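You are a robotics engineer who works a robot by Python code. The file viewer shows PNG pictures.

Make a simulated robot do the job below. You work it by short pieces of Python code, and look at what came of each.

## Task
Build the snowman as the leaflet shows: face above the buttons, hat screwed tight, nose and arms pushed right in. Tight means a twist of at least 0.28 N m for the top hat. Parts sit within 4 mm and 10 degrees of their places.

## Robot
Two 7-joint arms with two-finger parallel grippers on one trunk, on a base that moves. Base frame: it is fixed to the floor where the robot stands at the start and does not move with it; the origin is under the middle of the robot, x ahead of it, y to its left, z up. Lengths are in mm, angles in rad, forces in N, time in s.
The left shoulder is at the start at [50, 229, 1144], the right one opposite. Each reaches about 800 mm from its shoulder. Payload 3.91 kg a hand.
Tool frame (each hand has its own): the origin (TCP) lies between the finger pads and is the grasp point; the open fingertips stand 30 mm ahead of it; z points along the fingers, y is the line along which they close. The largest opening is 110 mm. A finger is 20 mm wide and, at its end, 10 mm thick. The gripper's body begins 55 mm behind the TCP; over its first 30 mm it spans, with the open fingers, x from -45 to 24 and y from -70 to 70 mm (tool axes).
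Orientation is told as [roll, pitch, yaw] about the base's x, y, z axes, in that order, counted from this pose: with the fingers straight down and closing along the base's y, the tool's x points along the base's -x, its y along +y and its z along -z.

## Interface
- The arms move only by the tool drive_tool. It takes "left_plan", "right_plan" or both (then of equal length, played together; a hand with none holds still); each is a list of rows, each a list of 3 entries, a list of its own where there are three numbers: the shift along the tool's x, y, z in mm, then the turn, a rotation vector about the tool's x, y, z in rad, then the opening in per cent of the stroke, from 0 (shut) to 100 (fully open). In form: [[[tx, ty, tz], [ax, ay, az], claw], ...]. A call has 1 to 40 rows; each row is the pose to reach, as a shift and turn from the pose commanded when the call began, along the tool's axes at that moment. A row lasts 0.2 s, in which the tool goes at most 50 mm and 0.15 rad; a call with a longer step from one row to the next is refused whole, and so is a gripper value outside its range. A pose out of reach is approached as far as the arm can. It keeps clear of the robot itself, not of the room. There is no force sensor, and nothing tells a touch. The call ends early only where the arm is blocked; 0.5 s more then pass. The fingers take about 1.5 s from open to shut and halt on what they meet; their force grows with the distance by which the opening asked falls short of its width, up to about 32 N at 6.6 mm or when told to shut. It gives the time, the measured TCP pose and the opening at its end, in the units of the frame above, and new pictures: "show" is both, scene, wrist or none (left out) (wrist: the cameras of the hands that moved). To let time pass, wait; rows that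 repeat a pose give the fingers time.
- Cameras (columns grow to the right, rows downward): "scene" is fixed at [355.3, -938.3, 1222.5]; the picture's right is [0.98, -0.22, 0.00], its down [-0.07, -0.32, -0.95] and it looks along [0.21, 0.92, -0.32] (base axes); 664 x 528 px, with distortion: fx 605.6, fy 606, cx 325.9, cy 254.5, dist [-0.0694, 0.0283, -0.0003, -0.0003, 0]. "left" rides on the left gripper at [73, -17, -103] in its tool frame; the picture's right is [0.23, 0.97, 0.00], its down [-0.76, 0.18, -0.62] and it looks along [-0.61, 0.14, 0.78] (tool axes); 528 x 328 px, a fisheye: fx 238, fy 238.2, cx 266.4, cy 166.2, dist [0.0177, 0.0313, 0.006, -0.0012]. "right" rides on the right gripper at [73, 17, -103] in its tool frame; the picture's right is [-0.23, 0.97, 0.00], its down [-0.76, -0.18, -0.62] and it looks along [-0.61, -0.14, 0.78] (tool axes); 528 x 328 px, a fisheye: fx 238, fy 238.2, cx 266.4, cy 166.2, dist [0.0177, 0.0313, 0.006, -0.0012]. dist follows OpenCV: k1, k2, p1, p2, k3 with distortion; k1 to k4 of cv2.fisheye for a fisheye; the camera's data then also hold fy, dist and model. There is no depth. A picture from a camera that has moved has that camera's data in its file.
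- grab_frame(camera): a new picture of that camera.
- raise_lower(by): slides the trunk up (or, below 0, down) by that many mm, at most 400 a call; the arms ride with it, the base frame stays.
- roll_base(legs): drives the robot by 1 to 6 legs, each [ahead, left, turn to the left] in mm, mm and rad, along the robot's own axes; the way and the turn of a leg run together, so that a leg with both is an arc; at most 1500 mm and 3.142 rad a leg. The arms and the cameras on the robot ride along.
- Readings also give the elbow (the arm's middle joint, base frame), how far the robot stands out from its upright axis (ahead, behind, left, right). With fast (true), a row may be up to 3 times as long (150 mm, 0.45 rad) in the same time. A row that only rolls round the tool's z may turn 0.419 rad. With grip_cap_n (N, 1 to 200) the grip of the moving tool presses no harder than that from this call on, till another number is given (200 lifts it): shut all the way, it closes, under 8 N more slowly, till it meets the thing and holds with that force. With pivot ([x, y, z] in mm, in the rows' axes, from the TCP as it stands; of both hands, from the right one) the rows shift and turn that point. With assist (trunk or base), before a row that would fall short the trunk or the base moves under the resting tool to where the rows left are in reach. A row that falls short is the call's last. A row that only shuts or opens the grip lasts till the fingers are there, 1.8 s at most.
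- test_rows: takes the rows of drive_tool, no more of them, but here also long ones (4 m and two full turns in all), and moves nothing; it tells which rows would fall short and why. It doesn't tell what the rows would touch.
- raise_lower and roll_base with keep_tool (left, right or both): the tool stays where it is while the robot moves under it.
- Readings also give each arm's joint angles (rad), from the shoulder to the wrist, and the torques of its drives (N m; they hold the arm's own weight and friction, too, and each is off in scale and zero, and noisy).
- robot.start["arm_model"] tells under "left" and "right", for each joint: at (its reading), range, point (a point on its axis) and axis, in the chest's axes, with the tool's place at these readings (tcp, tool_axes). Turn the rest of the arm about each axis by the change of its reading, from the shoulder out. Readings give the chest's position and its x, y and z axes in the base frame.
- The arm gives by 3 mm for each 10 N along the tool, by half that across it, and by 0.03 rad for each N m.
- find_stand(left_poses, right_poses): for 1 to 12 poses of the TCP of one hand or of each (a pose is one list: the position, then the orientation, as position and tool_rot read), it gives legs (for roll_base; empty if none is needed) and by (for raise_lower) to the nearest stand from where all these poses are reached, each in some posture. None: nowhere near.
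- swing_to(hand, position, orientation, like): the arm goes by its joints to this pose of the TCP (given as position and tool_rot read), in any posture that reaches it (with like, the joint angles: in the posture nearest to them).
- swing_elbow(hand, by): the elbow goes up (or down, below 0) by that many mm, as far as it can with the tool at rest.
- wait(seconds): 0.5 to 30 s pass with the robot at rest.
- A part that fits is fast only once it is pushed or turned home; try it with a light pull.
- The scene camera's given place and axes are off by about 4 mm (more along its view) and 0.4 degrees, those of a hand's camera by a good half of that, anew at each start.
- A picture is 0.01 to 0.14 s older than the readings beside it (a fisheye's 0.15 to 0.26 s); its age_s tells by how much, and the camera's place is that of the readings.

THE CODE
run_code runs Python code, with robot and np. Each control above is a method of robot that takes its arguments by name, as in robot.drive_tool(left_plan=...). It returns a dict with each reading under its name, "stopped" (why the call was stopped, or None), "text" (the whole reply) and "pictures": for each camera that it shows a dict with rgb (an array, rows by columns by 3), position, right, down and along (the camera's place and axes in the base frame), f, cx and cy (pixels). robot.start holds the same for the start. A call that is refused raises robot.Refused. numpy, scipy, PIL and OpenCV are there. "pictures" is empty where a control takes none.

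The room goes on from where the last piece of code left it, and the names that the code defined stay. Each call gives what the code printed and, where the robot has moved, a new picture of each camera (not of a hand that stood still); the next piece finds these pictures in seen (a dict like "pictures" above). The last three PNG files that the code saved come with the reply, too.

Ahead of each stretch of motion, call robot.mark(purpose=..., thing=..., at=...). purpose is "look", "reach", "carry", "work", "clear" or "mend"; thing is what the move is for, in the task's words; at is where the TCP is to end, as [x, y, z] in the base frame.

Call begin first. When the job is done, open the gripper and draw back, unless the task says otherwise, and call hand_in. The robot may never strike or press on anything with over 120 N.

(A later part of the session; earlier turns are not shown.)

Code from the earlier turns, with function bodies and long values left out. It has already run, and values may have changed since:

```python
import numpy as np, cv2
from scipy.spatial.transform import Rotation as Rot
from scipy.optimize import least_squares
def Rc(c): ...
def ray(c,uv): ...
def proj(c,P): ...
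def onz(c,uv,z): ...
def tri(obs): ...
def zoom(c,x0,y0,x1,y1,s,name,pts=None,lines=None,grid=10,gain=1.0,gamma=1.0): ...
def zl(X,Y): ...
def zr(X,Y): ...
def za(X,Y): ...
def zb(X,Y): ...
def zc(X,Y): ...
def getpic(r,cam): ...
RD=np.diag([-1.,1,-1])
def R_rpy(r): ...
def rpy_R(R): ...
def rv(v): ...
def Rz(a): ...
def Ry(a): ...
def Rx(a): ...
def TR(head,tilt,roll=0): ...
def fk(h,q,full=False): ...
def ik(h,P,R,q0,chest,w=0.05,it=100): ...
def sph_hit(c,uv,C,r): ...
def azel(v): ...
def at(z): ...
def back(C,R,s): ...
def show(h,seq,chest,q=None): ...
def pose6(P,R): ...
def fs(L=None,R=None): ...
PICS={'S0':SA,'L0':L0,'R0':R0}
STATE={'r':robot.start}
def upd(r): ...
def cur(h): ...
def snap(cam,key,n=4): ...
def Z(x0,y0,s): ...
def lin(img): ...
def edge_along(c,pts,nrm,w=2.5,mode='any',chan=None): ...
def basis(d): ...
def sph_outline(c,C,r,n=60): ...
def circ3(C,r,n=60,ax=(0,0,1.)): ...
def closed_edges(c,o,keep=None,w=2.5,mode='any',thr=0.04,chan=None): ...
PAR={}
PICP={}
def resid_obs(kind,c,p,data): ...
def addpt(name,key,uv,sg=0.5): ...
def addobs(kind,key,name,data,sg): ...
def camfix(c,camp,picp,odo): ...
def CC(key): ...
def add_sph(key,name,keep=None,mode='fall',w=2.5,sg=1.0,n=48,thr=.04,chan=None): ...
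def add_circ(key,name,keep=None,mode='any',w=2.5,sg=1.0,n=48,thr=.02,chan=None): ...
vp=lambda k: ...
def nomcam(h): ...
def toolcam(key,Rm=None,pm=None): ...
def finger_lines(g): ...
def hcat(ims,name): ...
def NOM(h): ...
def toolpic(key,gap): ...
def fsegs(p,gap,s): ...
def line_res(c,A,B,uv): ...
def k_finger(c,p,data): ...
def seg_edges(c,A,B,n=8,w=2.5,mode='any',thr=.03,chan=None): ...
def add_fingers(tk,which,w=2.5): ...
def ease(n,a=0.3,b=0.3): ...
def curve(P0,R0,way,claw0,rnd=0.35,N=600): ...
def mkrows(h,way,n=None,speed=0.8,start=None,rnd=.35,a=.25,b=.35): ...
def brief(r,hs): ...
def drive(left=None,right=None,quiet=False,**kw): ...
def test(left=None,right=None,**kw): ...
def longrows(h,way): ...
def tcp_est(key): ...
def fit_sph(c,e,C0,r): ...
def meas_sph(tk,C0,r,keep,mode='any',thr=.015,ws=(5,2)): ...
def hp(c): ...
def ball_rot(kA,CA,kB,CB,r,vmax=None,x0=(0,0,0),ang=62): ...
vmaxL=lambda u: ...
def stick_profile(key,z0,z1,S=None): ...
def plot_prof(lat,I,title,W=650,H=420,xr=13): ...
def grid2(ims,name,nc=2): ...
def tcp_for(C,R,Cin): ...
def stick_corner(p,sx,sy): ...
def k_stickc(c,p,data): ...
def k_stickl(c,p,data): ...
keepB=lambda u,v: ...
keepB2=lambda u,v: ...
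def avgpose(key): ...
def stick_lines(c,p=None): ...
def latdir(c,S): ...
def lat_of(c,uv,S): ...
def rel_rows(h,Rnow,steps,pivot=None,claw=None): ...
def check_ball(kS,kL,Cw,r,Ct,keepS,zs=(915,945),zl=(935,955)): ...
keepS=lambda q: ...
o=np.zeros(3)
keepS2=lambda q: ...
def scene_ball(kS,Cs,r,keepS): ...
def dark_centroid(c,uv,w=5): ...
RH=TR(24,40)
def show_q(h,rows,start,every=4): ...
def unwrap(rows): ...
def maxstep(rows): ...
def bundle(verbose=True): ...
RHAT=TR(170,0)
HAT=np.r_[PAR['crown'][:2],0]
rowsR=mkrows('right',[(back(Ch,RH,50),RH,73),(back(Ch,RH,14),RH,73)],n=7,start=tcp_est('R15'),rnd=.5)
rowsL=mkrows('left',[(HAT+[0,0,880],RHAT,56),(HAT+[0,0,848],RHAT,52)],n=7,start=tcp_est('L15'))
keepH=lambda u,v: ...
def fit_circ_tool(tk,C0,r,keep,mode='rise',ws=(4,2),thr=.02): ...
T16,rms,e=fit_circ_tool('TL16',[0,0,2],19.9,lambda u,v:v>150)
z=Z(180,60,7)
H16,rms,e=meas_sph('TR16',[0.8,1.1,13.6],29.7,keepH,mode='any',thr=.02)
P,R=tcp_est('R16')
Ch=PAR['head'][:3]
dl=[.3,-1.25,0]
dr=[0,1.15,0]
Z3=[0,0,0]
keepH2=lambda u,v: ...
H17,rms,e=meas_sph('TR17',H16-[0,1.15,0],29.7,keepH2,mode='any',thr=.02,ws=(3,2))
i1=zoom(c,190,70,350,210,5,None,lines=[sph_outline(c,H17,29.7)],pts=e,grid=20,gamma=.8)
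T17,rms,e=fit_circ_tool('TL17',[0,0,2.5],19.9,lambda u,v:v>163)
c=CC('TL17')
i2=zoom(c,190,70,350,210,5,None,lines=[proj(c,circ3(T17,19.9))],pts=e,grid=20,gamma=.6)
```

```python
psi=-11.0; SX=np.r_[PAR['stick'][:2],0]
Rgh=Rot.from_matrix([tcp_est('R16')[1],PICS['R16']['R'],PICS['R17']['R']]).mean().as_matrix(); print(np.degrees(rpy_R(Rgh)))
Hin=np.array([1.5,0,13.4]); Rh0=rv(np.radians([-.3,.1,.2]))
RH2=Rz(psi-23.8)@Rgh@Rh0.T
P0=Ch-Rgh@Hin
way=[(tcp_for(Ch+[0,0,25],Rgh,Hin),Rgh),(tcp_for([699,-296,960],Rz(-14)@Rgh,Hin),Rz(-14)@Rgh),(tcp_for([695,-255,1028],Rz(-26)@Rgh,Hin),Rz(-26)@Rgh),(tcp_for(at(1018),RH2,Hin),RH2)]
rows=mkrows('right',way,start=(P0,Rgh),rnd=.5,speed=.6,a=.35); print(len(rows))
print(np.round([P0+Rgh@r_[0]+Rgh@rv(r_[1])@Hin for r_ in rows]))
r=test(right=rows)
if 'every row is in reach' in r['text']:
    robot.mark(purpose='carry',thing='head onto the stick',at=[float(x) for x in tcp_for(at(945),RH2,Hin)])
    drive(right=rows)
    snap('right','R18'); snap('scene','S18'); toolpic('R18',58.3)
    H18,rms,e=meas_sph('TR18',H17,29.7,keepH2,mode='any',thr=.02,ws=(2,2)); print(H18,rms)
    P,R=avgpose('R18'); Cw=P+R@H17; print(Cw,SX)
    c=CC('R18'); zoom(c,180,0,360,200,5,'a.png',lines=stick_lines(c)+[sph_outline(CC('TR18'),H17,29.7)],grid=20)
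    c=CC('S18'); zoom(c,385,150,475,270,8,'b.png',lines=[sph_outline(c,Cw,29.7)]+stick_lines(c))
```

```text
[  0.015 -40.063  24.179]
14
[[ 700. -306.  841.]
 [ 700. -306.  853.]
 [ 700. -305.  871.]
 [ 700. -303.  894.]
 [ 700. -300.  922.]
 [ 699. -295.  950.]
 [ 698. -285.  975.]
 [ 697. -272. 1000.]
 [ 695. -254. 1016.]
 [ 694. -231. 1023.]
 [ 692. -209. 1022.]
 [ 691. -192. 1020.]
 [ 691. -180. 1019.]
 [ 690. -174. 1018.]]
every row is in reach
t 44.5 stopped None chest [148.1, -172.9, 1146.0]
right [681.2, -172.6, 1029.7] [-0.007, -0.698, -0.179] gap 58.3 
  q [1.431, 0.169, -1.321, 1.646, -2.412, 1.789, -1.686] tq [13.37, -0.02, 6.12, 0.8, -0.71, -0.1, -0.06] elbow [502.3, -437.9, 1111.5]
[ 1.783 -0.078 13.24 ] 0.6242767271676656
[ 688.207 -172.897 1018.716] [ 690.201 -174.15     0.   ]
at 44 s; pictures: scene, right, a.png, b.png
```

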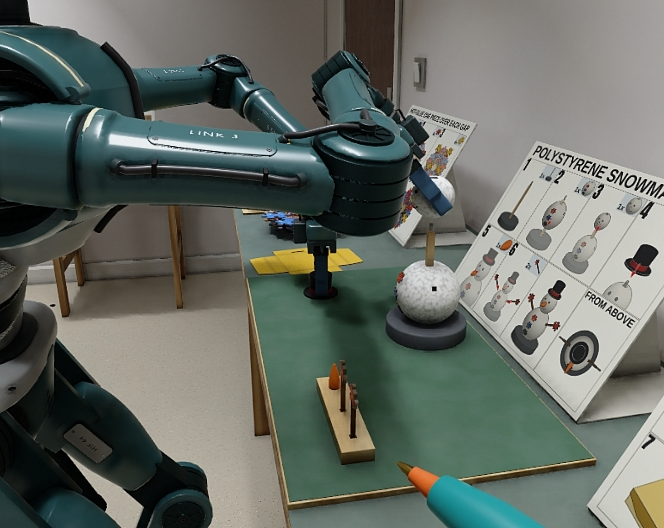

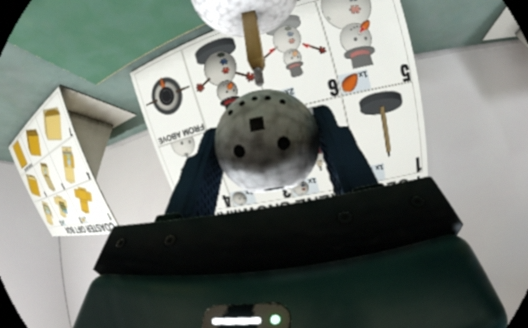

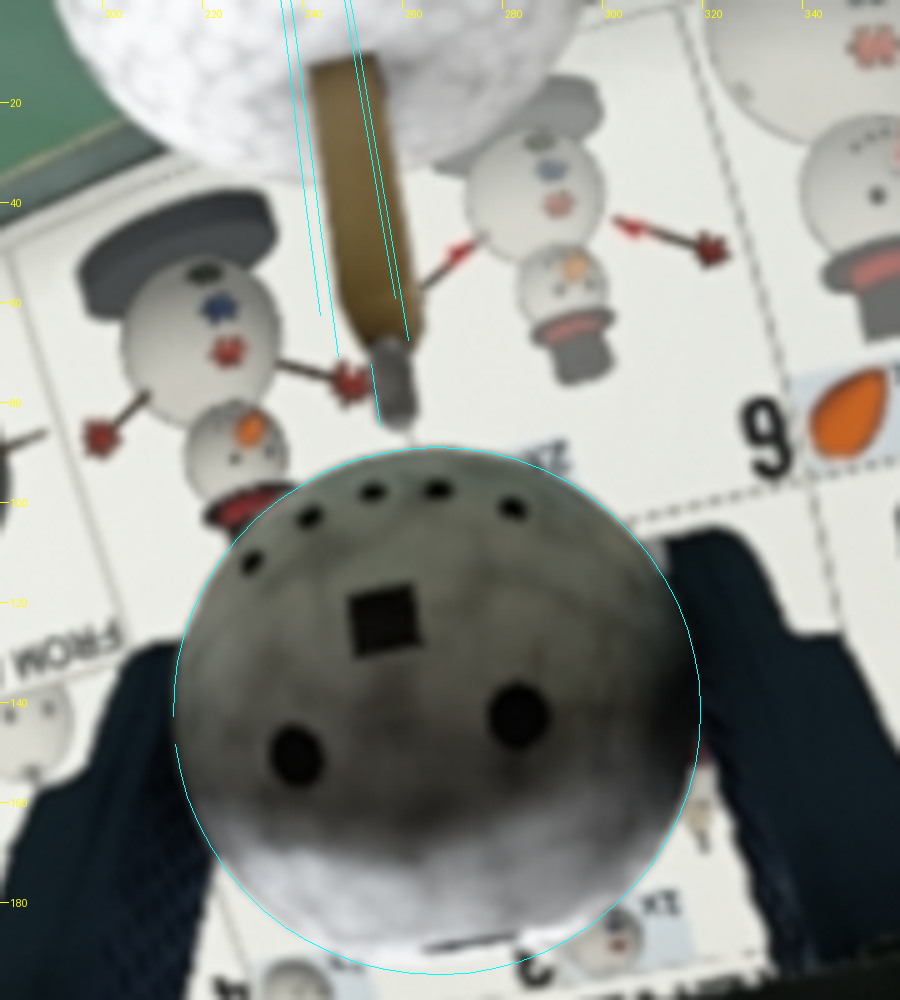

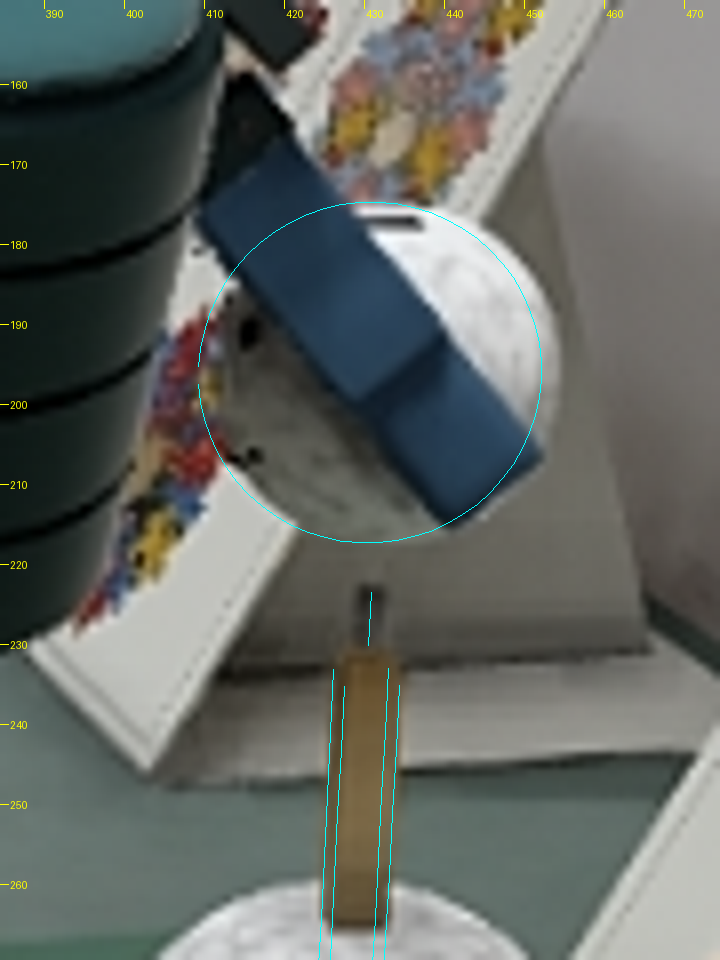

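```python
keepSH=lambda q:(lambda u,v:(u-q[0]>12 and -18<v-q[1]<5) or (-20<u-q[0]<-12 and v-q[1]>12) or (-9<u-q[0]<3 and v-q[1]>15))
Cs=check_ball('S18','R18',Cw+[3,-1,0],29.9,H17,keepSH,zs=(930,958),zl=(925,958))
cR=CC('R18'); z=Z(180,0,5)
print('screw',lat_of(cR,[z(380,405),z(416,400),z(373,355),z(411,350)],SX))
print('head up',R@Rh0@Rgh.T@[0,0,1],'yaw',np.degrees(rpy_R(R@Rh0@Rgh.T@RD))[2]+23.8)
```

```text
ball lat in scene -0.5573068735005499 z 1018.7266337958627 rms 0.4721302463336455
ball centre in hand cam [[   1.643 1018.091]] [0.315 0.949]
screw [[  0.367 975.756]
 [  5.026 975.788]
 [  0.433 967.734]
 [  5.456 967.811]]
head up [ 0.003 -0.001  1.   ] yaw -10.862359568333925
at 44 s; pictures: a.png, b.png
```

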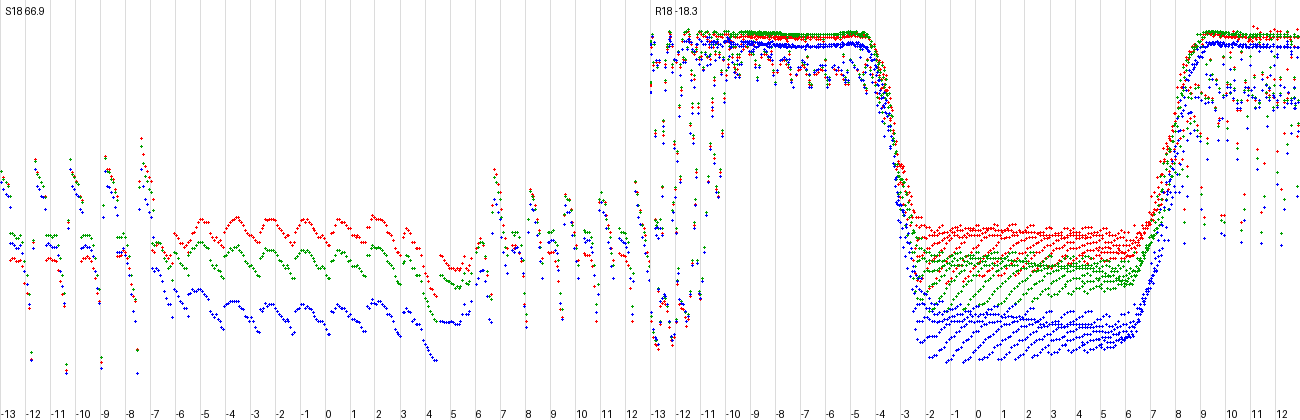

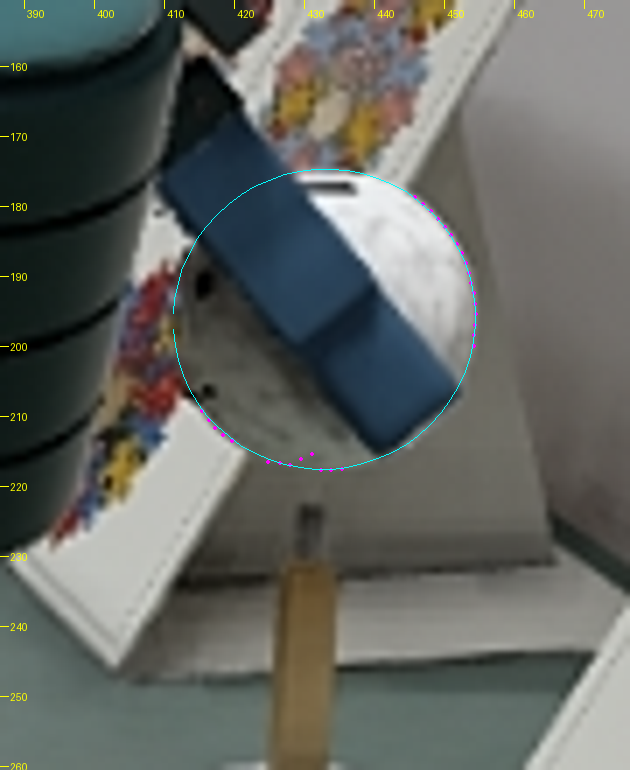

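```python
d=np.array([.1,1.0,0])
drive(right=rel_rows('right',R,[(d*.7+[0,0,-3],o),(d+[0,0,-8],o),(d+[0,0,-15],o),(d+[0,0,-20],o)]))
snap('right','R19'); snap('scene','S19'); toolpic('R19',58.3)
P,R=avgpose('R19'); Cw=P+R@H17; print(Cw)
Cs=check_ball('S19','R19',Cw+[2,-1,0],29.9,H17,keepSH,zs=(930,958),zl=(935,958))
```

```text
t 45.6 stopped None chest [149.4, -172.5, 1141.7]
right [682.0, -171.2, 1008.6] [-0.01, -0.7, -0.179] gap 58.3 
  q [1.456, 0.182, -1.401, 1.648, -2.382, 1.733, -1.632] tq [13.24, -0.01, 6.03, 0.61, -0.71, -0.05, 0.02] elbow [505.1, -440.1, 1108.2]
[ 688.487 -172.768  997.836]
ball lat in scene -0.2948546806815123 z 998.0805387461918 rms 0.3931096025115785
ball centre in hand cam [[  0.518 997.458]] [0.307 0.952]
at 46 s; pictures: scene, right, a.png, b.png
```

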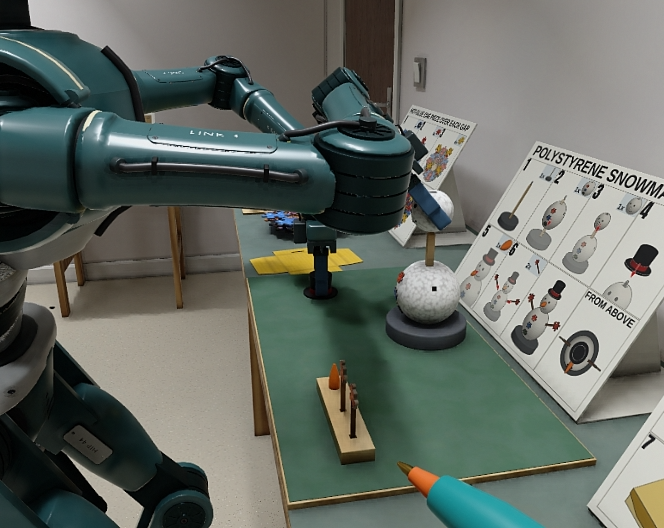

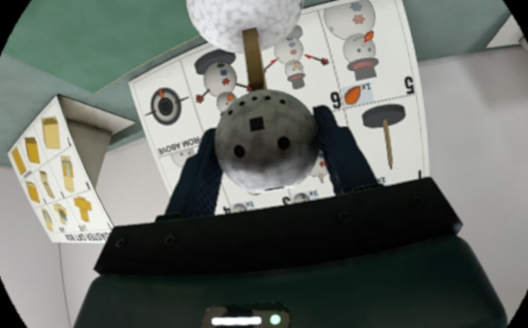

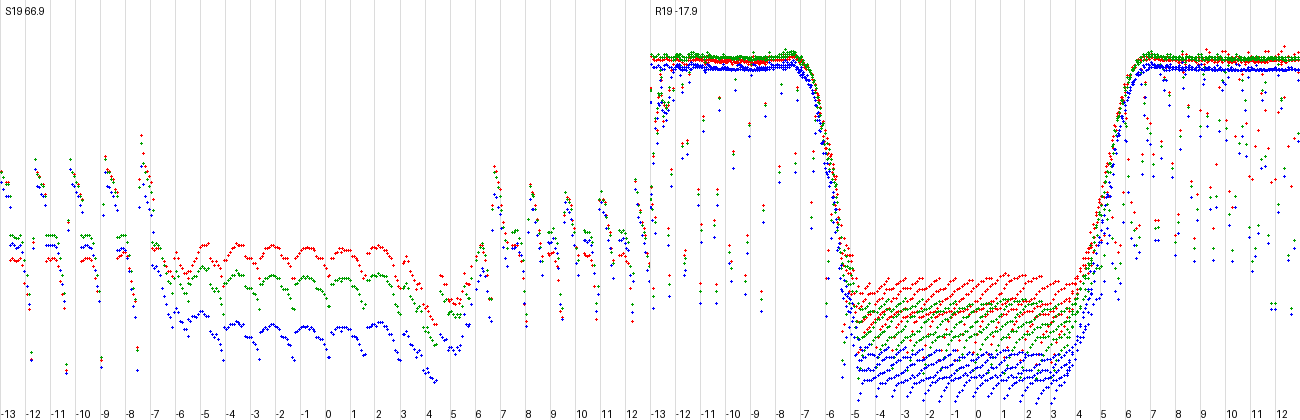

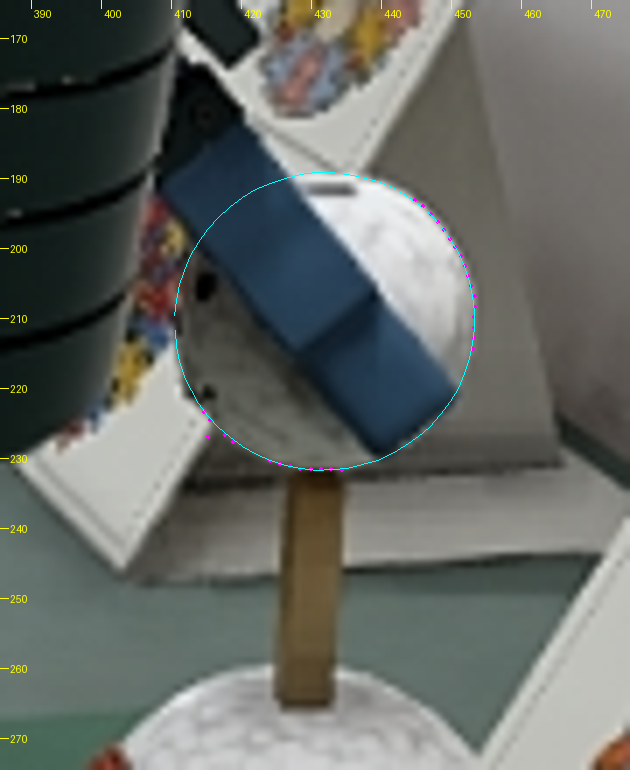

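```python
d=np.array([-.1,-.5,0])
drive(right=rel_rows('right',R,[(d+[0,0,-s],o) for s in(2,5,9,14,21,30,39,46,51,53)]))
snap('right','R20'); snap('scene','S20'); toolpic('R20',58.3)
P,R_=avgpose('R20'); Cw=P+R_@H17; print(Cw)
print('rot',ball_rot('TR19',H17,'TR20',H17,29.7,None,x0=(.1,.1,.1)))
Cs,e=scene_ball('S20',Cw+[2,-1,0],29.9,keepSH); print(Cs)
c=CC('S20'); zoom(c,375,195,485,355,7,'a.png',lines=[sph_outline(c,Cs,29.9),proj(c,circ3(PAR['stand'][:3],PAR['stand'][3]))],pts=e)
```

```text
t 47.8 stopped None chest [149.4, -172.5, 1141.7]
right [681.3, -171.6, 957.2] [-0.009, -0.697, -0.178] gap 58.3 
  q [1.382, 0.19, -1.48, 1.639, -2.454, 1.655, -1.585] tq [13.42, -0.98, 6.01, 0.56, -0.67, -0.05, 0.04] elbow [500.2, -445.0, 1084.6]
[ 688.614 -172.918  945.663]
rot (array([-0.047, -0.157, -0.003]), np.float64(0.0676012840408351), np.float64(0.23170095468604104))
[ 690.667 -173.94   945.553]
at 48 s; pictures: scene, right, a.png
```

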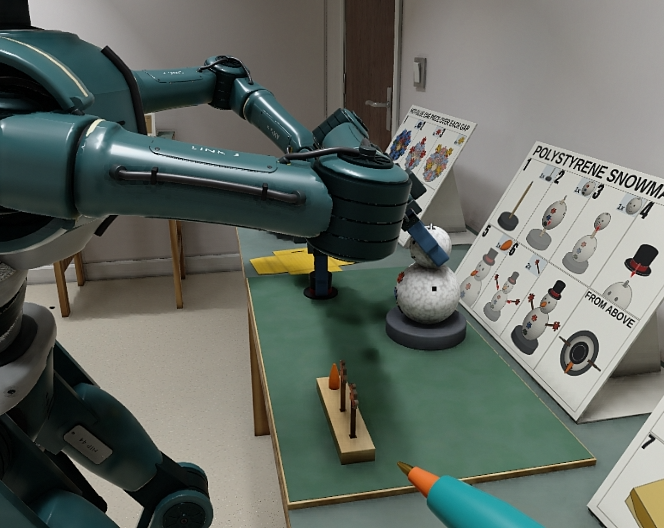

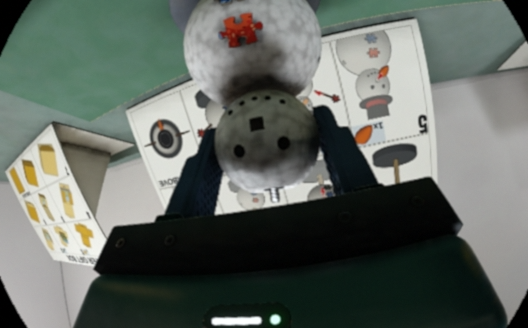

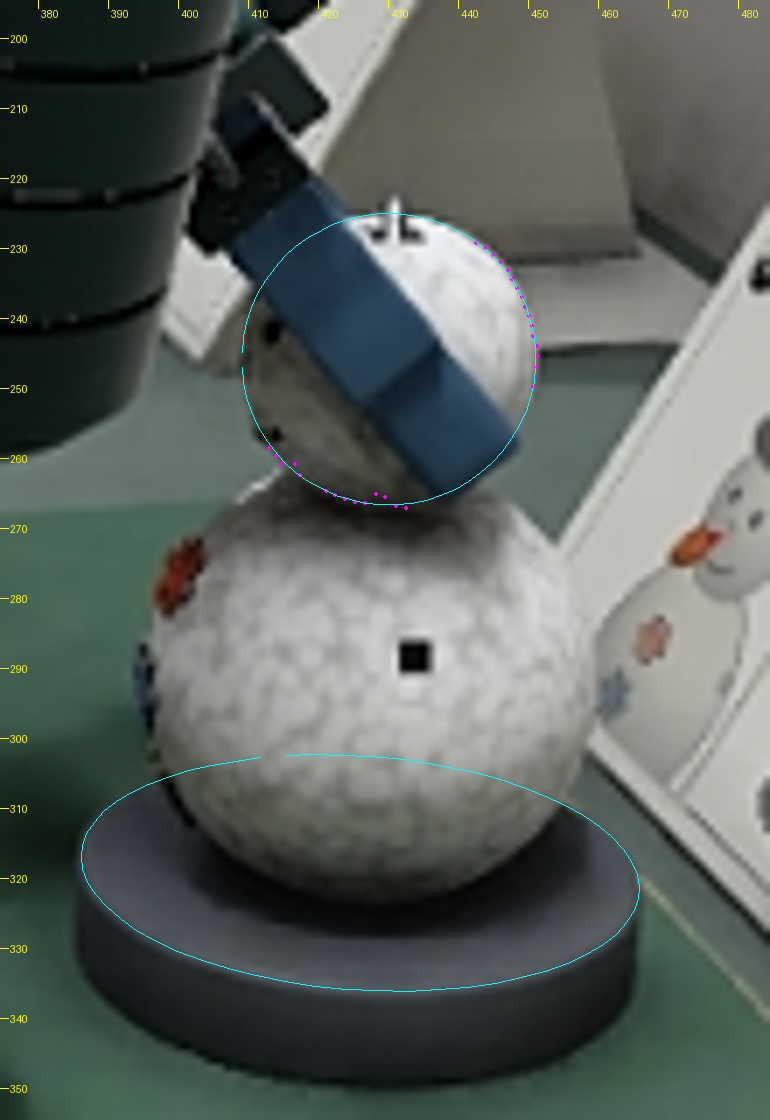

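```python
drive(right=rel_rows('right',R,[([0,0,-2],o),([0,0,-4],o)]))
snap('right','R21'); snap('scene','S21'); toolpic('R21',58.3)
Cs2,e=scene_ball('S21',Cs,29.9,keepSH); print(Cs2)
for k in('S20','S21'): print(k,lat_of(CC(k),dark_centroid(PICS[k],(413.5,242),3),SX),dark_centroid(PICS[k],(433.5,289)))
c=CC('R21'); zoom(c,160,0,360,215,5,'a.png',grid=20)
```

```text
t 48.5 stopped None chest [149.3, -172.5, 1141.7]
right [680.7, -171.4, 955.5] [-0.008, -0.701, -0.181] gap 58.3 
  q [1.379, 0.19, -1.484, 1.641, -2.459, 1.655, -1.581] tq [11.02, -1.14, 4.55, 1.34, 0.21, -0.02, -0.01] elbow [500.2, -441.9, 1082.6]
[ 690.158 -173.723  944.347]
S20 [[ 23.196 950.734]] [433.777 288.32 ]
S21 [[ 23.493 949.167]] [433.737 288.311]
at 48 s; pictures: scene, a.png
```

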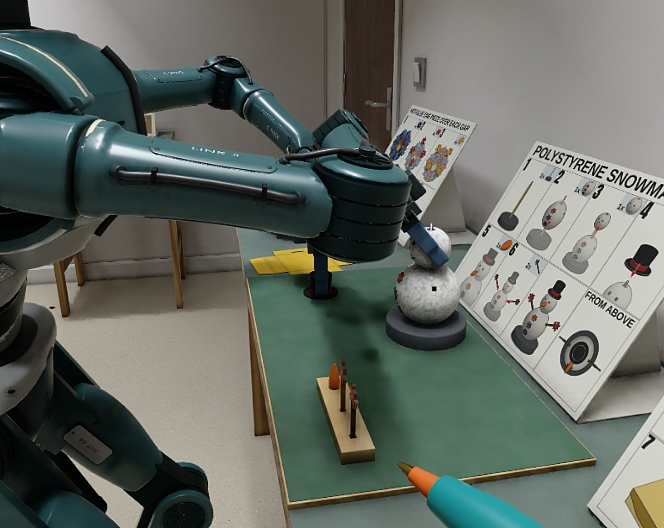

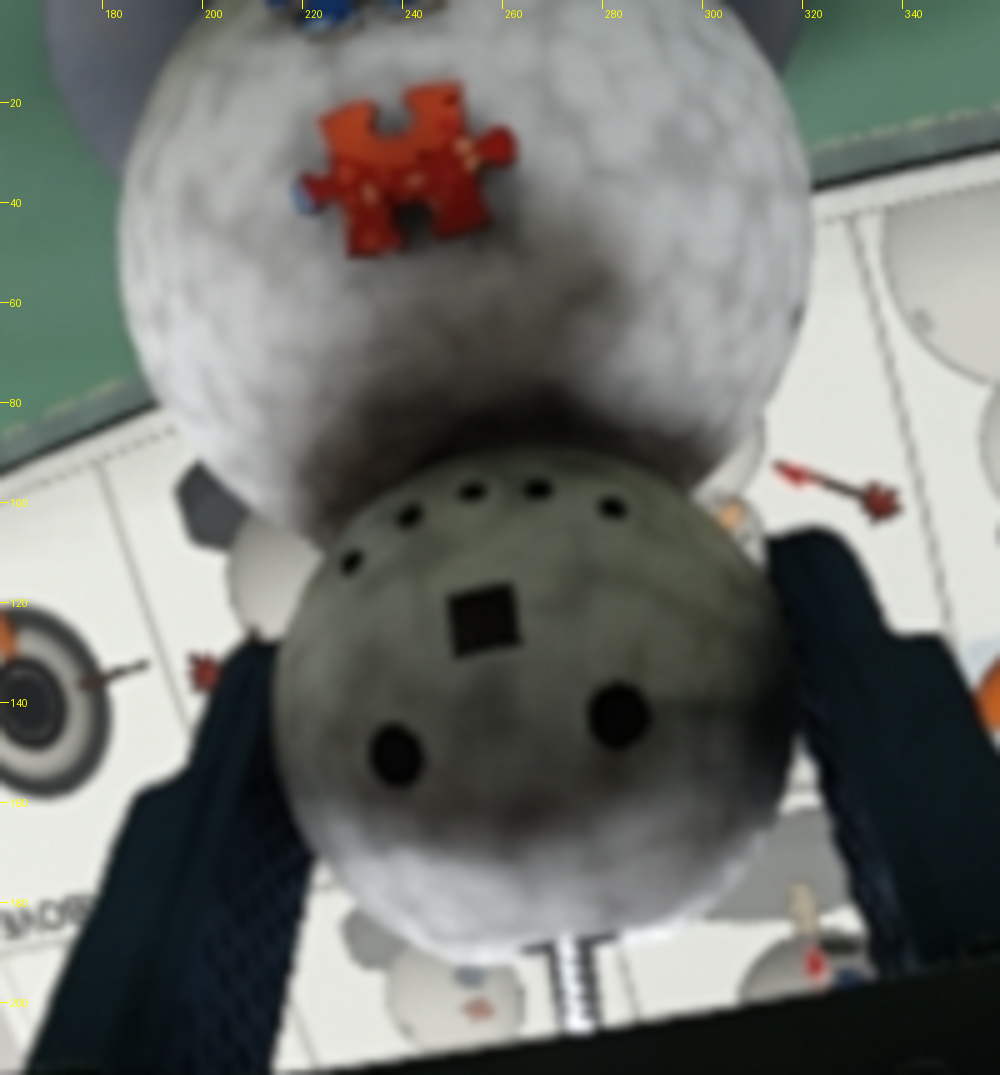

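```python
Chead=at(944.2); Cbody=at(874.8)
P,R_=avgpose('R21'); 
Robs=TR(2,52); Pobs=back(Chead,Robs,135)
for hd,tl in[(10,63),(25,63),(35,63),(45,63),(35,68)]:
    Rh=TR(hd,tl); print(hd,tl,end=' ')
    test(right=longrows('right',[(P-R[:,2]*55,R),(Pobs,Robs),(back(Cbody,Rh,110),Rh),(back(Cbody,Rh,12),Rh)]))
Pl,Rl=avgpose('L17'); print(Pl,np.degrees(rpy_R(Rl)))
q=np.array(STATE['r']['left_joint angles']); ch=np.array(STATE['r']['chest position'])
for hd in(200,240,280,300): 
    q,ep,er,el=ik('left',at(1020),TR(hd,0),q,ch,it=30,w=.0); print(hd,np.round(q,2),el)
```

```text
10 63 every row is in reach
25 63 right hand would fall short: row 3, 4 (row 3: joint 5 at its end (1 is at the shoulder); short by 32.0 mm and 0.122 rad; another posture of the arm reaches the last pose; with assist the robot looks for a place from which the rows are in reach)
35 63 right hand would fall short: row 3, 4 (row 3: joint 5 at its end (1 is at the shoulder); short by 43.0 mm and 0.227 rad; another posture of the arm reaches the last pose; with assist the robot looks for a place from which the rows are in reach)
45 63 every row is in reach
35 68 right hand would fall short: row 3, 4 (row 3: joint 5 at its end (1 is at the shoulder); short by 58.0 mm and 0.297 rad; another posture of the arm reaches the last pose; with assist the robot looks for a place from which the rows are in reach)
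[567.736  12.055 847.482] [ -0.136   0.207 169.987]
200 [ 1.82  0.07 -1.78  1.06 -1.26  1.53  1.3 ] [ 501.14    59.387 1215.026]
240 [ 1.85  0.07 -1.83  1.06 -1.21  1.51  1.99] [ 499.333   57.737 1222.144]
280 [ 1.88  0.06 -1.89  1.06 -1.16  1.48  2.68] [ 497.071   55.403 1230.152]
300 [ 1.94  0.04 -1.99  1.06 -1.05  1.42  2.98] [ 492.304   49.585 1244.624]
at 48 s; pictures: scene
```

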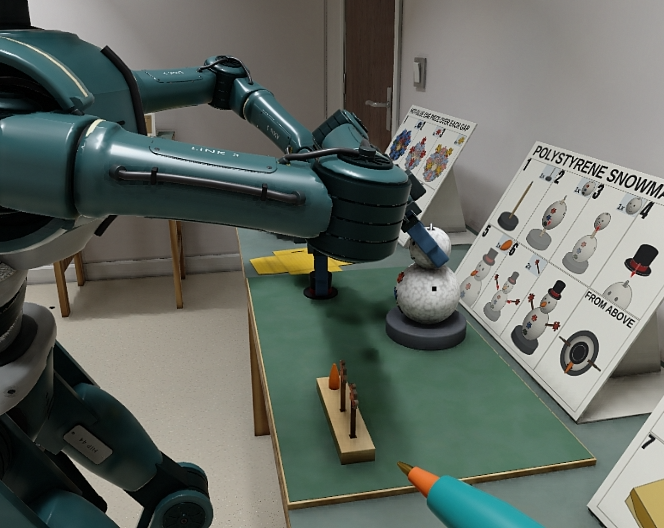

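```python
robot.mark(purpose='clear',thing='head',at=[float(x) for x in Pobs])
drive(right=[[[0,0,0],[0,0,0],75]])
P,R_=cur('right')
Tin=np.array([-.2,0,0]); RHT=TR(287,0)
wayL=[(Pl+[2,2,70],TR(185,0)),(np.array([672,-25,1045.]),TR(245,0)),(at(1029),RHT)]
rowsL=unwrap(mkrows('left',wayL,start=(Pl,Rl),rnd=.5,speed=.8,a=.3,b=.3)); n=len(rowsL); print(n,maxstep(rowsL))
rowsR=mkrows('right',[(P-R[:,2]*50,R,80),(Pobs,Robs,100)],start=(P,R),n=9,rnd=.5); rowsR+= [rowsR[-1]]*(n-9)
r=test(left=rowsL,right=rowsR)
if 'fall short' not in r['text'] and STATE['r']['right_finger_gap']>72:
    robot.mark(purpose='carry',thing='top hat onto the screw',at=[float(x) for x in at(1016)])
    drive(left=rowsL,right=rowsR)
    snap('left','L22'); snap('right','R22'); snap('scene','S22'); toolpic('L22',37.8)
    P,R=avgpose('L22')
    def hat_lines(c,P,R): return [proj(c,circ3(P+R@[0,0,2.4],19.9)),proj(c,circ3(P+R@[0,0,38],29.5))]
    c=CC('R22'); zoom(c,200,60,340,210,7,'a.png',lines=hat_lines(c,P,R)+[sph_outline(c,Chead,29.9)],grid=20)
    c=CC('S22'); zoom(c,385,170,475,275,9,'b.png',lines=hat_lines(c,P,R)+[sph_outline(c,Chead,29.9)])
    c=CC('L22'); zoom(c,190,0,350,190,5,'c.png',lines=[sph_outline(c,Chead,29.9),sph_outline(c,Cbody,47.3),proj(c,circ3(PAR['stand'][:3],PAR['stand'][3]))],grid=20)
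```

```text
t 49.2 stopped None chest [149.4, -172.5, 1141.6]
right [680.6, -171.5, 952.7] [-0.008, -0.701, -0.177] gap 82.0 
  q [1.375, 0.19, -1.487, 1.642, -2.461, 1.651, -1.576] tq [13.65, 0.05, 6.36, 0.63, -0.68, 0.05, -0.01] elbow [503.2, -442.8, 1083.7]
22 (np.float64(23.50153589102511), np.float64(0.11975037049938718))
every row is in reach
t 54.2 stopped None chest [148.8, -172.4, 1144.3]
left [690.8, -174.2, 1029.5] [-0.001, -0.003, -1.274] gap 37.8 
  q [1.892, 0.061, -1.88, 1.054, -1.148, 1.489, 2.796] tq [16.42, 1.5, 5.41, -2.9, -0.1, -0.1, -0.13] elbow [495.3, 56.8, 1234.7]
right [582.7, -177.4, 1028.5] [0.0, -0.905, 0.031] gap 109.4 
  q [1.637, 0.297, -1.623, 2.157, -2.417, 1.731, -1.363] tq [11.5, 0.77, 5.59, -0.53, -0.8, 0.16, 0.0] elbow [501.0, -476.3, 1161.6]
at 54 s; pictures: scene, right, left, a.png, b.png, c.png
```

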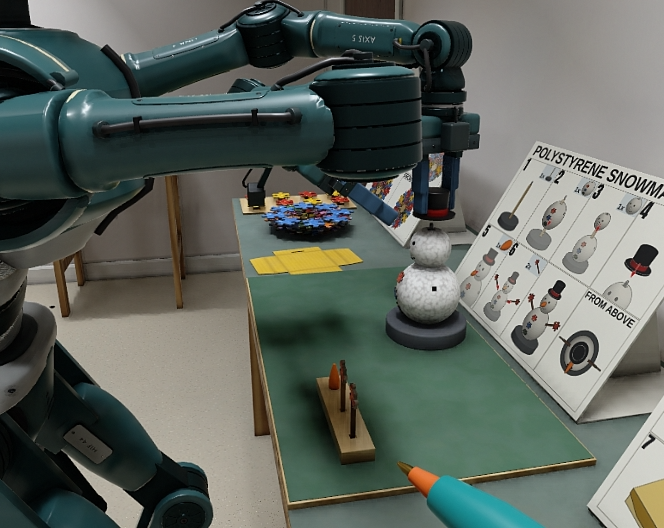

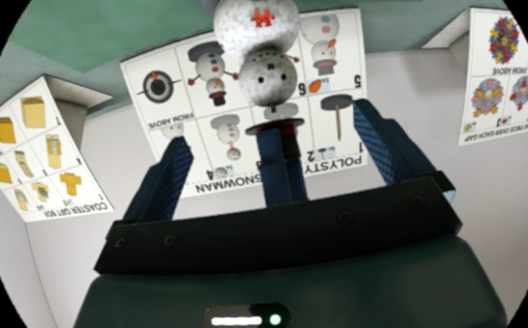

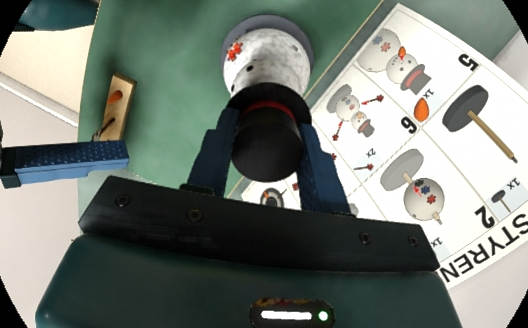

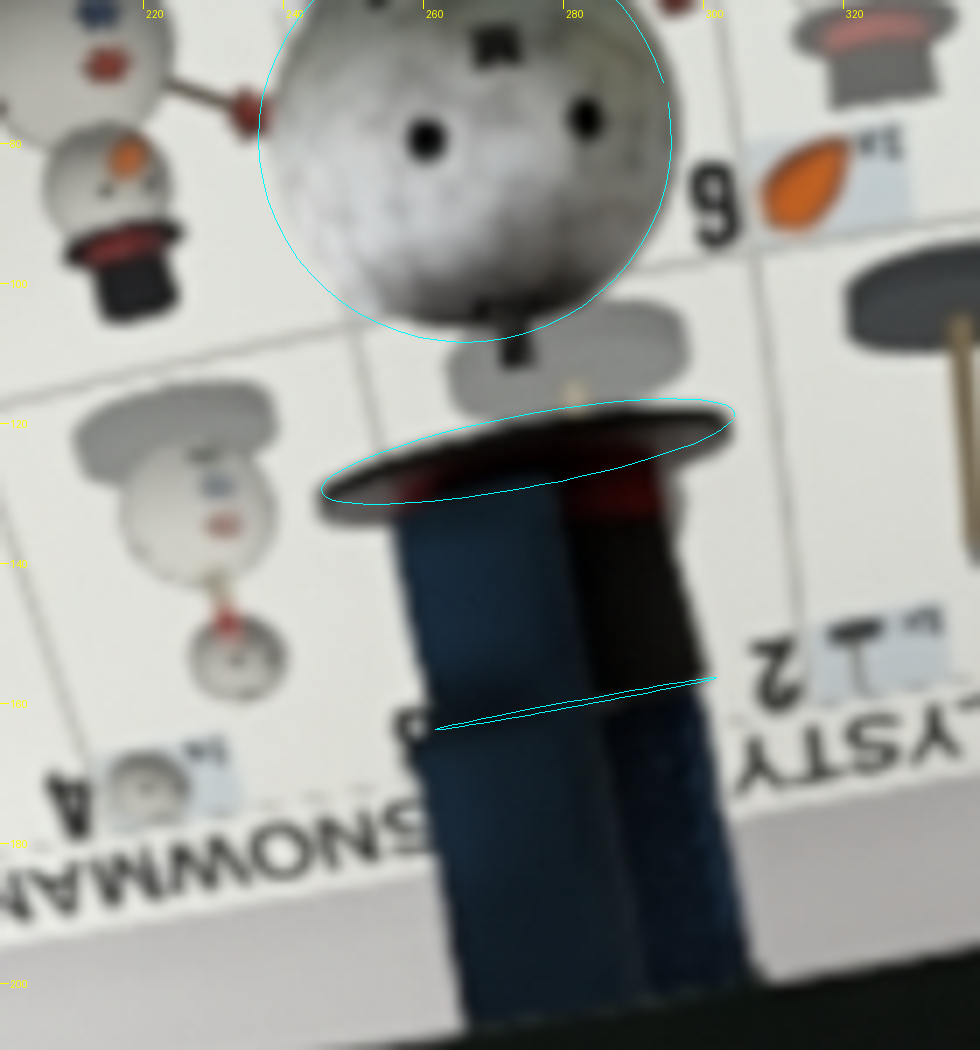

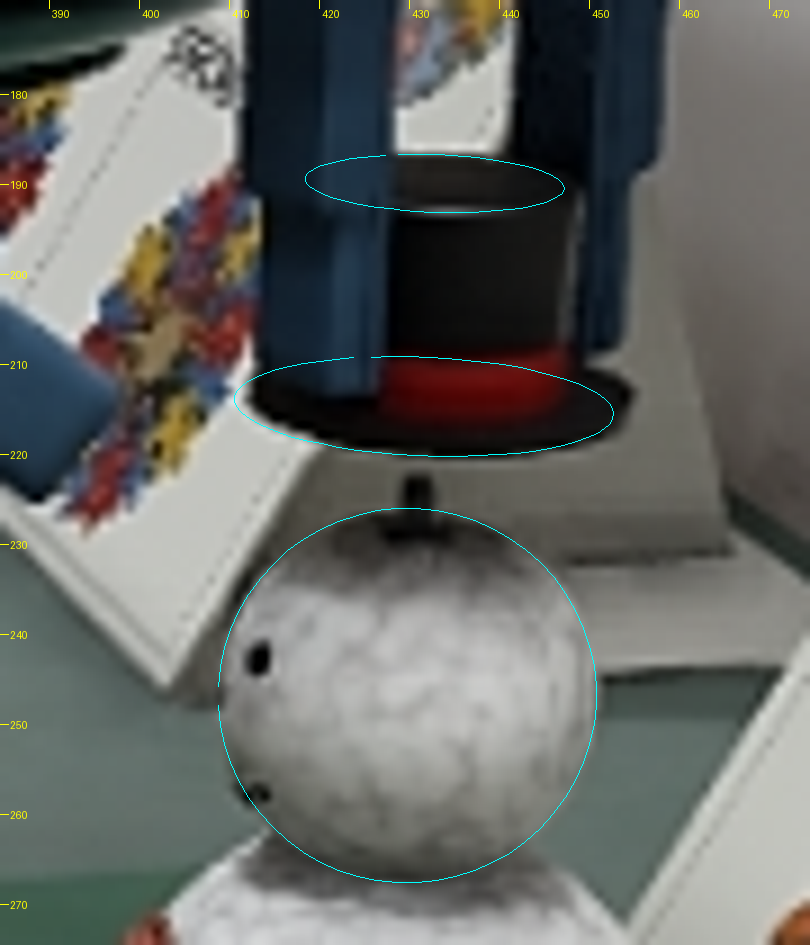

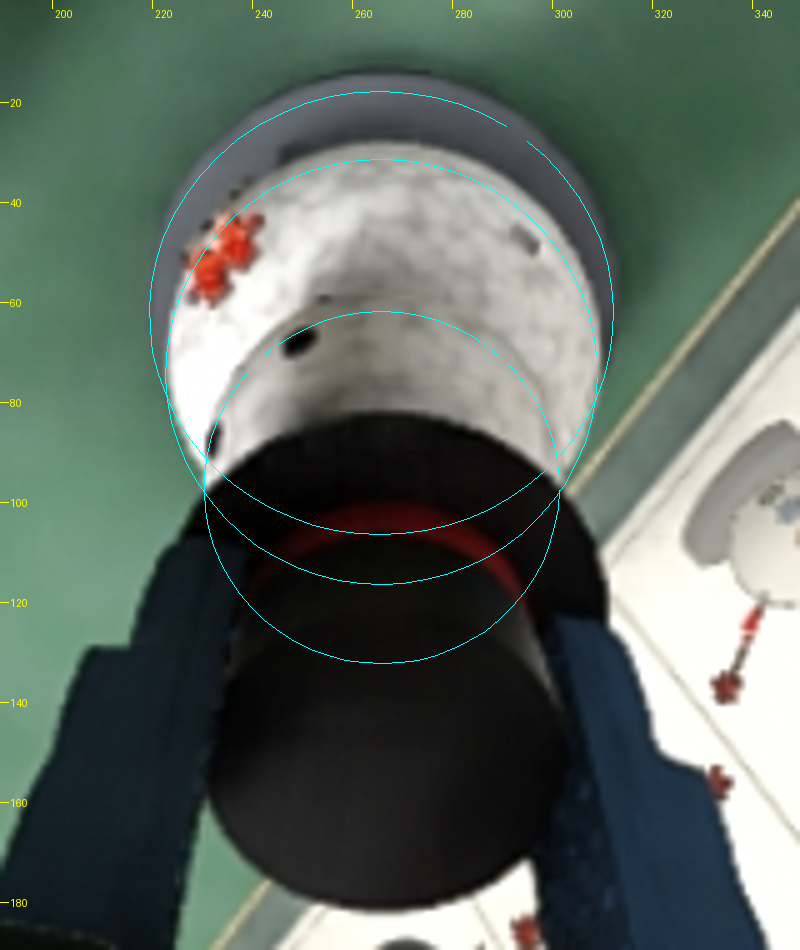

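```python
def hat_offset(kS,kR,zb_,show=True):
    out=[]; ims=[]
    for k in(kS,kR):
        c=CC(k); l,h=latdir(c,SX); C=np.r_[SX[:2],zb_]; 
        # brim outline where it stands against a lighter ground
        for w in(3,2):
            o3=circ3(C,29.6,90); o2=proj(c,o3); rel=(o3-C)[:,:2]
            m=(np.abs(rel@l)>22)&(rel@h<8)
            e=closed_edges(c,o2,lambda u,v:m[np.argmin(np.hypot(o2[:,0]-u,o2[:,1]-v))],w,'rise',.02)
            s=least_squares(lambda x:resid_obs('circ',c,np.r_[C[:2]+l*x[0],C[2]+x[1],29.6+x[2]],e),[0,0,0.],loss='soft_l1',f_scale=.4); C=C+np.r_[l*s.x[0],s.x[1]]
        q=proj(c,C); ims.append(zoom(c,q[0]-40,q[1]-35,q[0]+40,q[1]+35,8,None,pts=e,lines=[proj(c,circ3(C,29.6+s.x[2]))]))
        out.append(((C-SX)[:2]@l,C[2],29.6+s.x[2],l))
    hcat(ims,'a.png'); return out
print(hat_offset('S22','R22',992))
z=Z(200,60,7); print('right',lat_of(CC('R22'),[z(318,508),z(736,422),z(517,355),z(514,335)],SX))
z=Z(385,170,9); print('scene',lat_of(CC('S22'),[z(249,396),z(633,398),z(417,490),z(417,478)],SX))
for k in('S22','R22'):
    C,e=scene_ball(k,Chead,29.9,(lambda q:(lambda u,v:abs(u-q[0])>15 and abs(v-q[1])<14))); print(k,'head lat',(C-SX)[:2]@latdir(CC(k),SX)[0],C[2])
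lat,I,az=stick_profile('S22',974,978,SX[:2]); i1=plot_prof(lat,I,'S')
lat,I,az=stick_profile('R22',974,978,SX[:2]); i2=plot_prof(lat,I,'R'); hcat([i1,i2],'b.png')
```

```text
[(np.float64(-2.434773543650901), np.float64(992.8253757270406), np.float64(29.868069198371167), array([-0.92 ,  0.392])), (np.float64(-0.5215087413576797), np.float64(993.4590140985572), np.float64(29.64900839539661), array([0.042, 0.999]))]
right [[-30.344 993.917]
 [ 29.914 992.907]
 [  1.349 977.734]
 [  1.474 974.77 ]]
scene [[ 27.022 992.561]
 [-32.533 994.887]
 [  0.066 978.411]
 [  0.164 980.375]]
S22 head lat -0.049489316502733624 944.6739318419835
R22 head lat 1.5999620669442944 943.7036549207293
at 54 s; pictures: a.png, b.png
```

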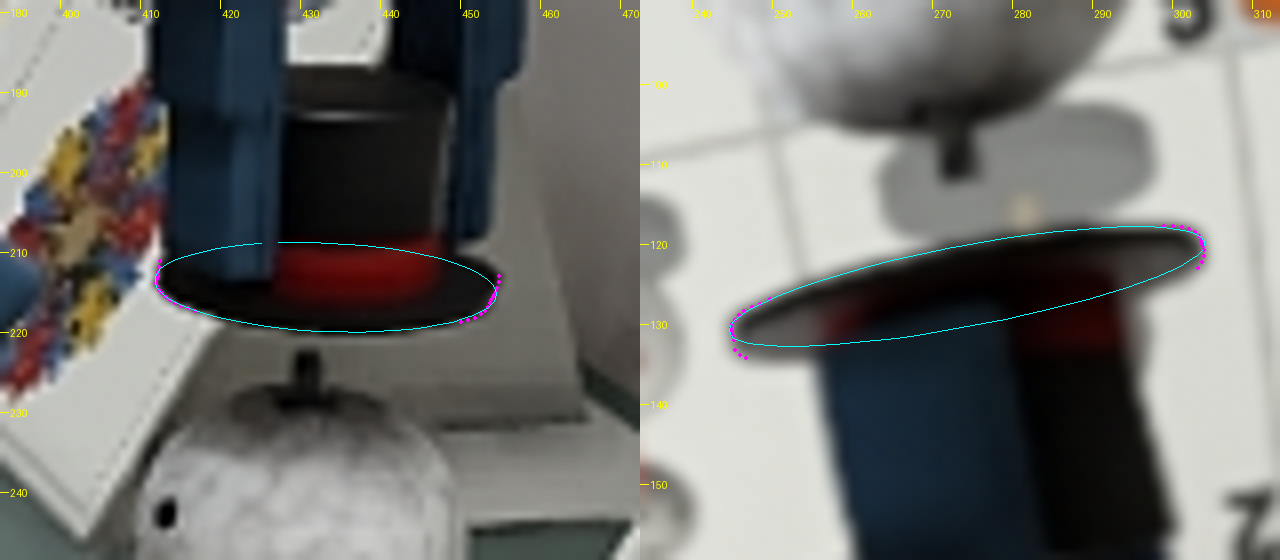

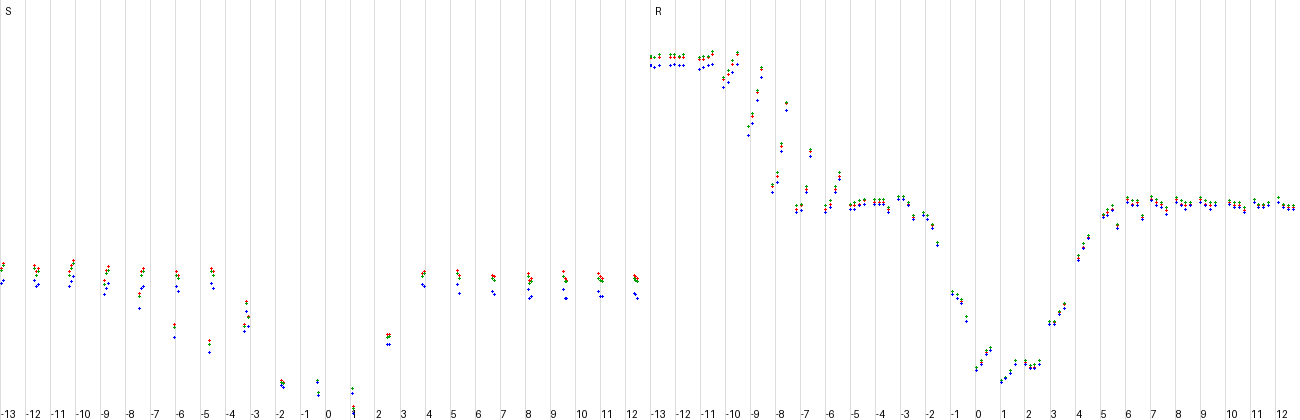

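```python
P,RL=avgpose('L22'); print(np.degrees(rpy_R(RL)))
d=np.array([-1.7,1.5,0])
drive(left=rel_rows('left',RL,[(d*.6+[0,0,-3],o),(d+[0,0,-7],o),(d+[0,0,-9.5],o)]))
snap('left','L23'); snap('right','R23'); snap('scene','S23')
print(hat_offset('S23','R23',983.5))
for k in('S23','R23'):
    C,e=scene_ball(k,Chead,29.9,(lambda q:(lambda u,v:abs(u-q[0])>15 and abs(v-q[1])<14))); print(k,'head lat',(C-SX)[:2]@latdir(CC(k),SX)[0],C[2])
```

```text
[ -0.044  -0.148 -72.994]
t 55.3 stopped None chest [148.7, -172.5, 1144.3]
left [687.6, -172.5, 1021.2] [-0.001, -0.003, -1.274] gap 37.8 
  q [1.88, 0.075, -1.888, 1.082, -1.159, 1.468, 2.808] tq [16.9, 1.06, 5.42, -2.81, -0.05, -0.08, -0.14] elbow [495.5, 60.7, 1232.9]
[(np.float64(0.026562073055350938), np.float64(983.0383421254172), np.float64(29.86722136592856), array([-0.92 ,  0.392])), (np.float64(1.7074837878488232), np.float64(982.7326821977799), np.float64(30.051352483658967), array([0.041, 0.999]))]
S23 head lat 0.4017699940727637 946.2626628975331
R23 head lat 1.4283928639249475 943.6556511641605
at 55 s; pictures: scene, left, a.png
```

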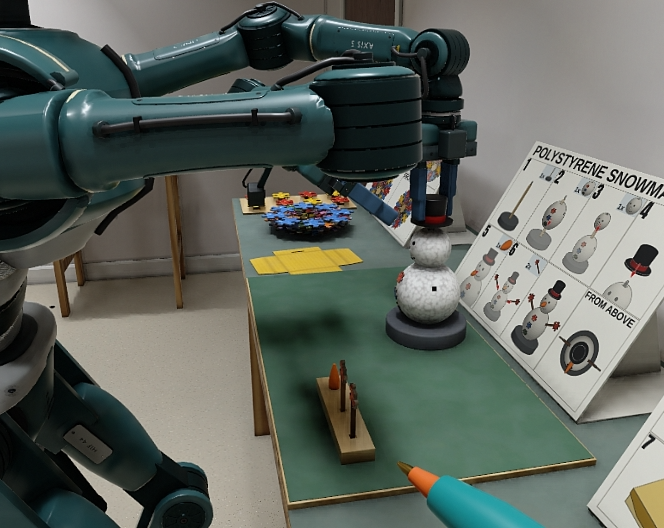

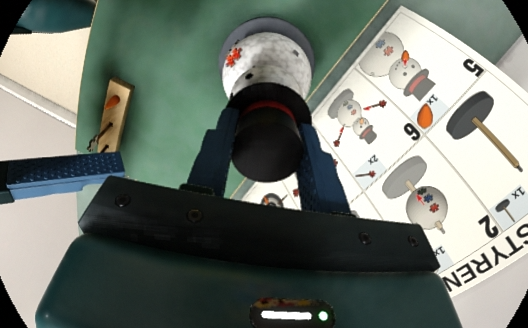

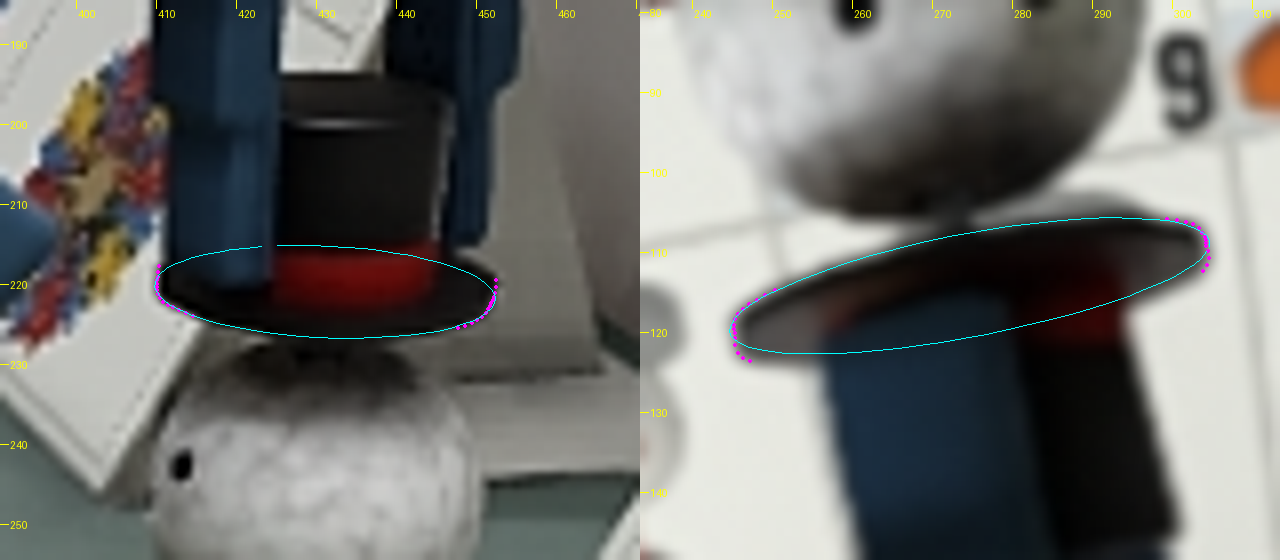

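```python
d=np.array([0,-.2,0])
drive(left=rel_rows('left',RL,[(d+[0,0,-2.5],o),(d+[0,0,-5],o),(d+[0,0,-7.5],o)]))
snap('left','L24'); snap('right','R24'); snap('scene','S24')
print(hat_offset('S24','R24',977.5))
```

```text
t 56.3 stopped None chest [148.7, -172.7, 1144.3]
left [687.2, -173.6, 1012.4] [-0.001, -0.001, -1.274] gap 37.8 
  q [1.869, 0.073, -1.895, 1.086, -1.166, 1.457, 2.812] tq [14.58, 1.03, 4.53, -2.96, -0.12, 0.16, -0.15] elbow [496.1, 58.5, 1231.2]
[(np.float64(0.09500240063730428), np.float64(975.4431599566925), np.float64(29.864247867563865), array([-0.92 ,  0.392])), (np.float64(1.074445344359017), np.float64(975.267478859503), np.float64(30.190148968838052), array([0.04 , 0.999]))]
at 56 s; pictures: scene, left, a.png
```

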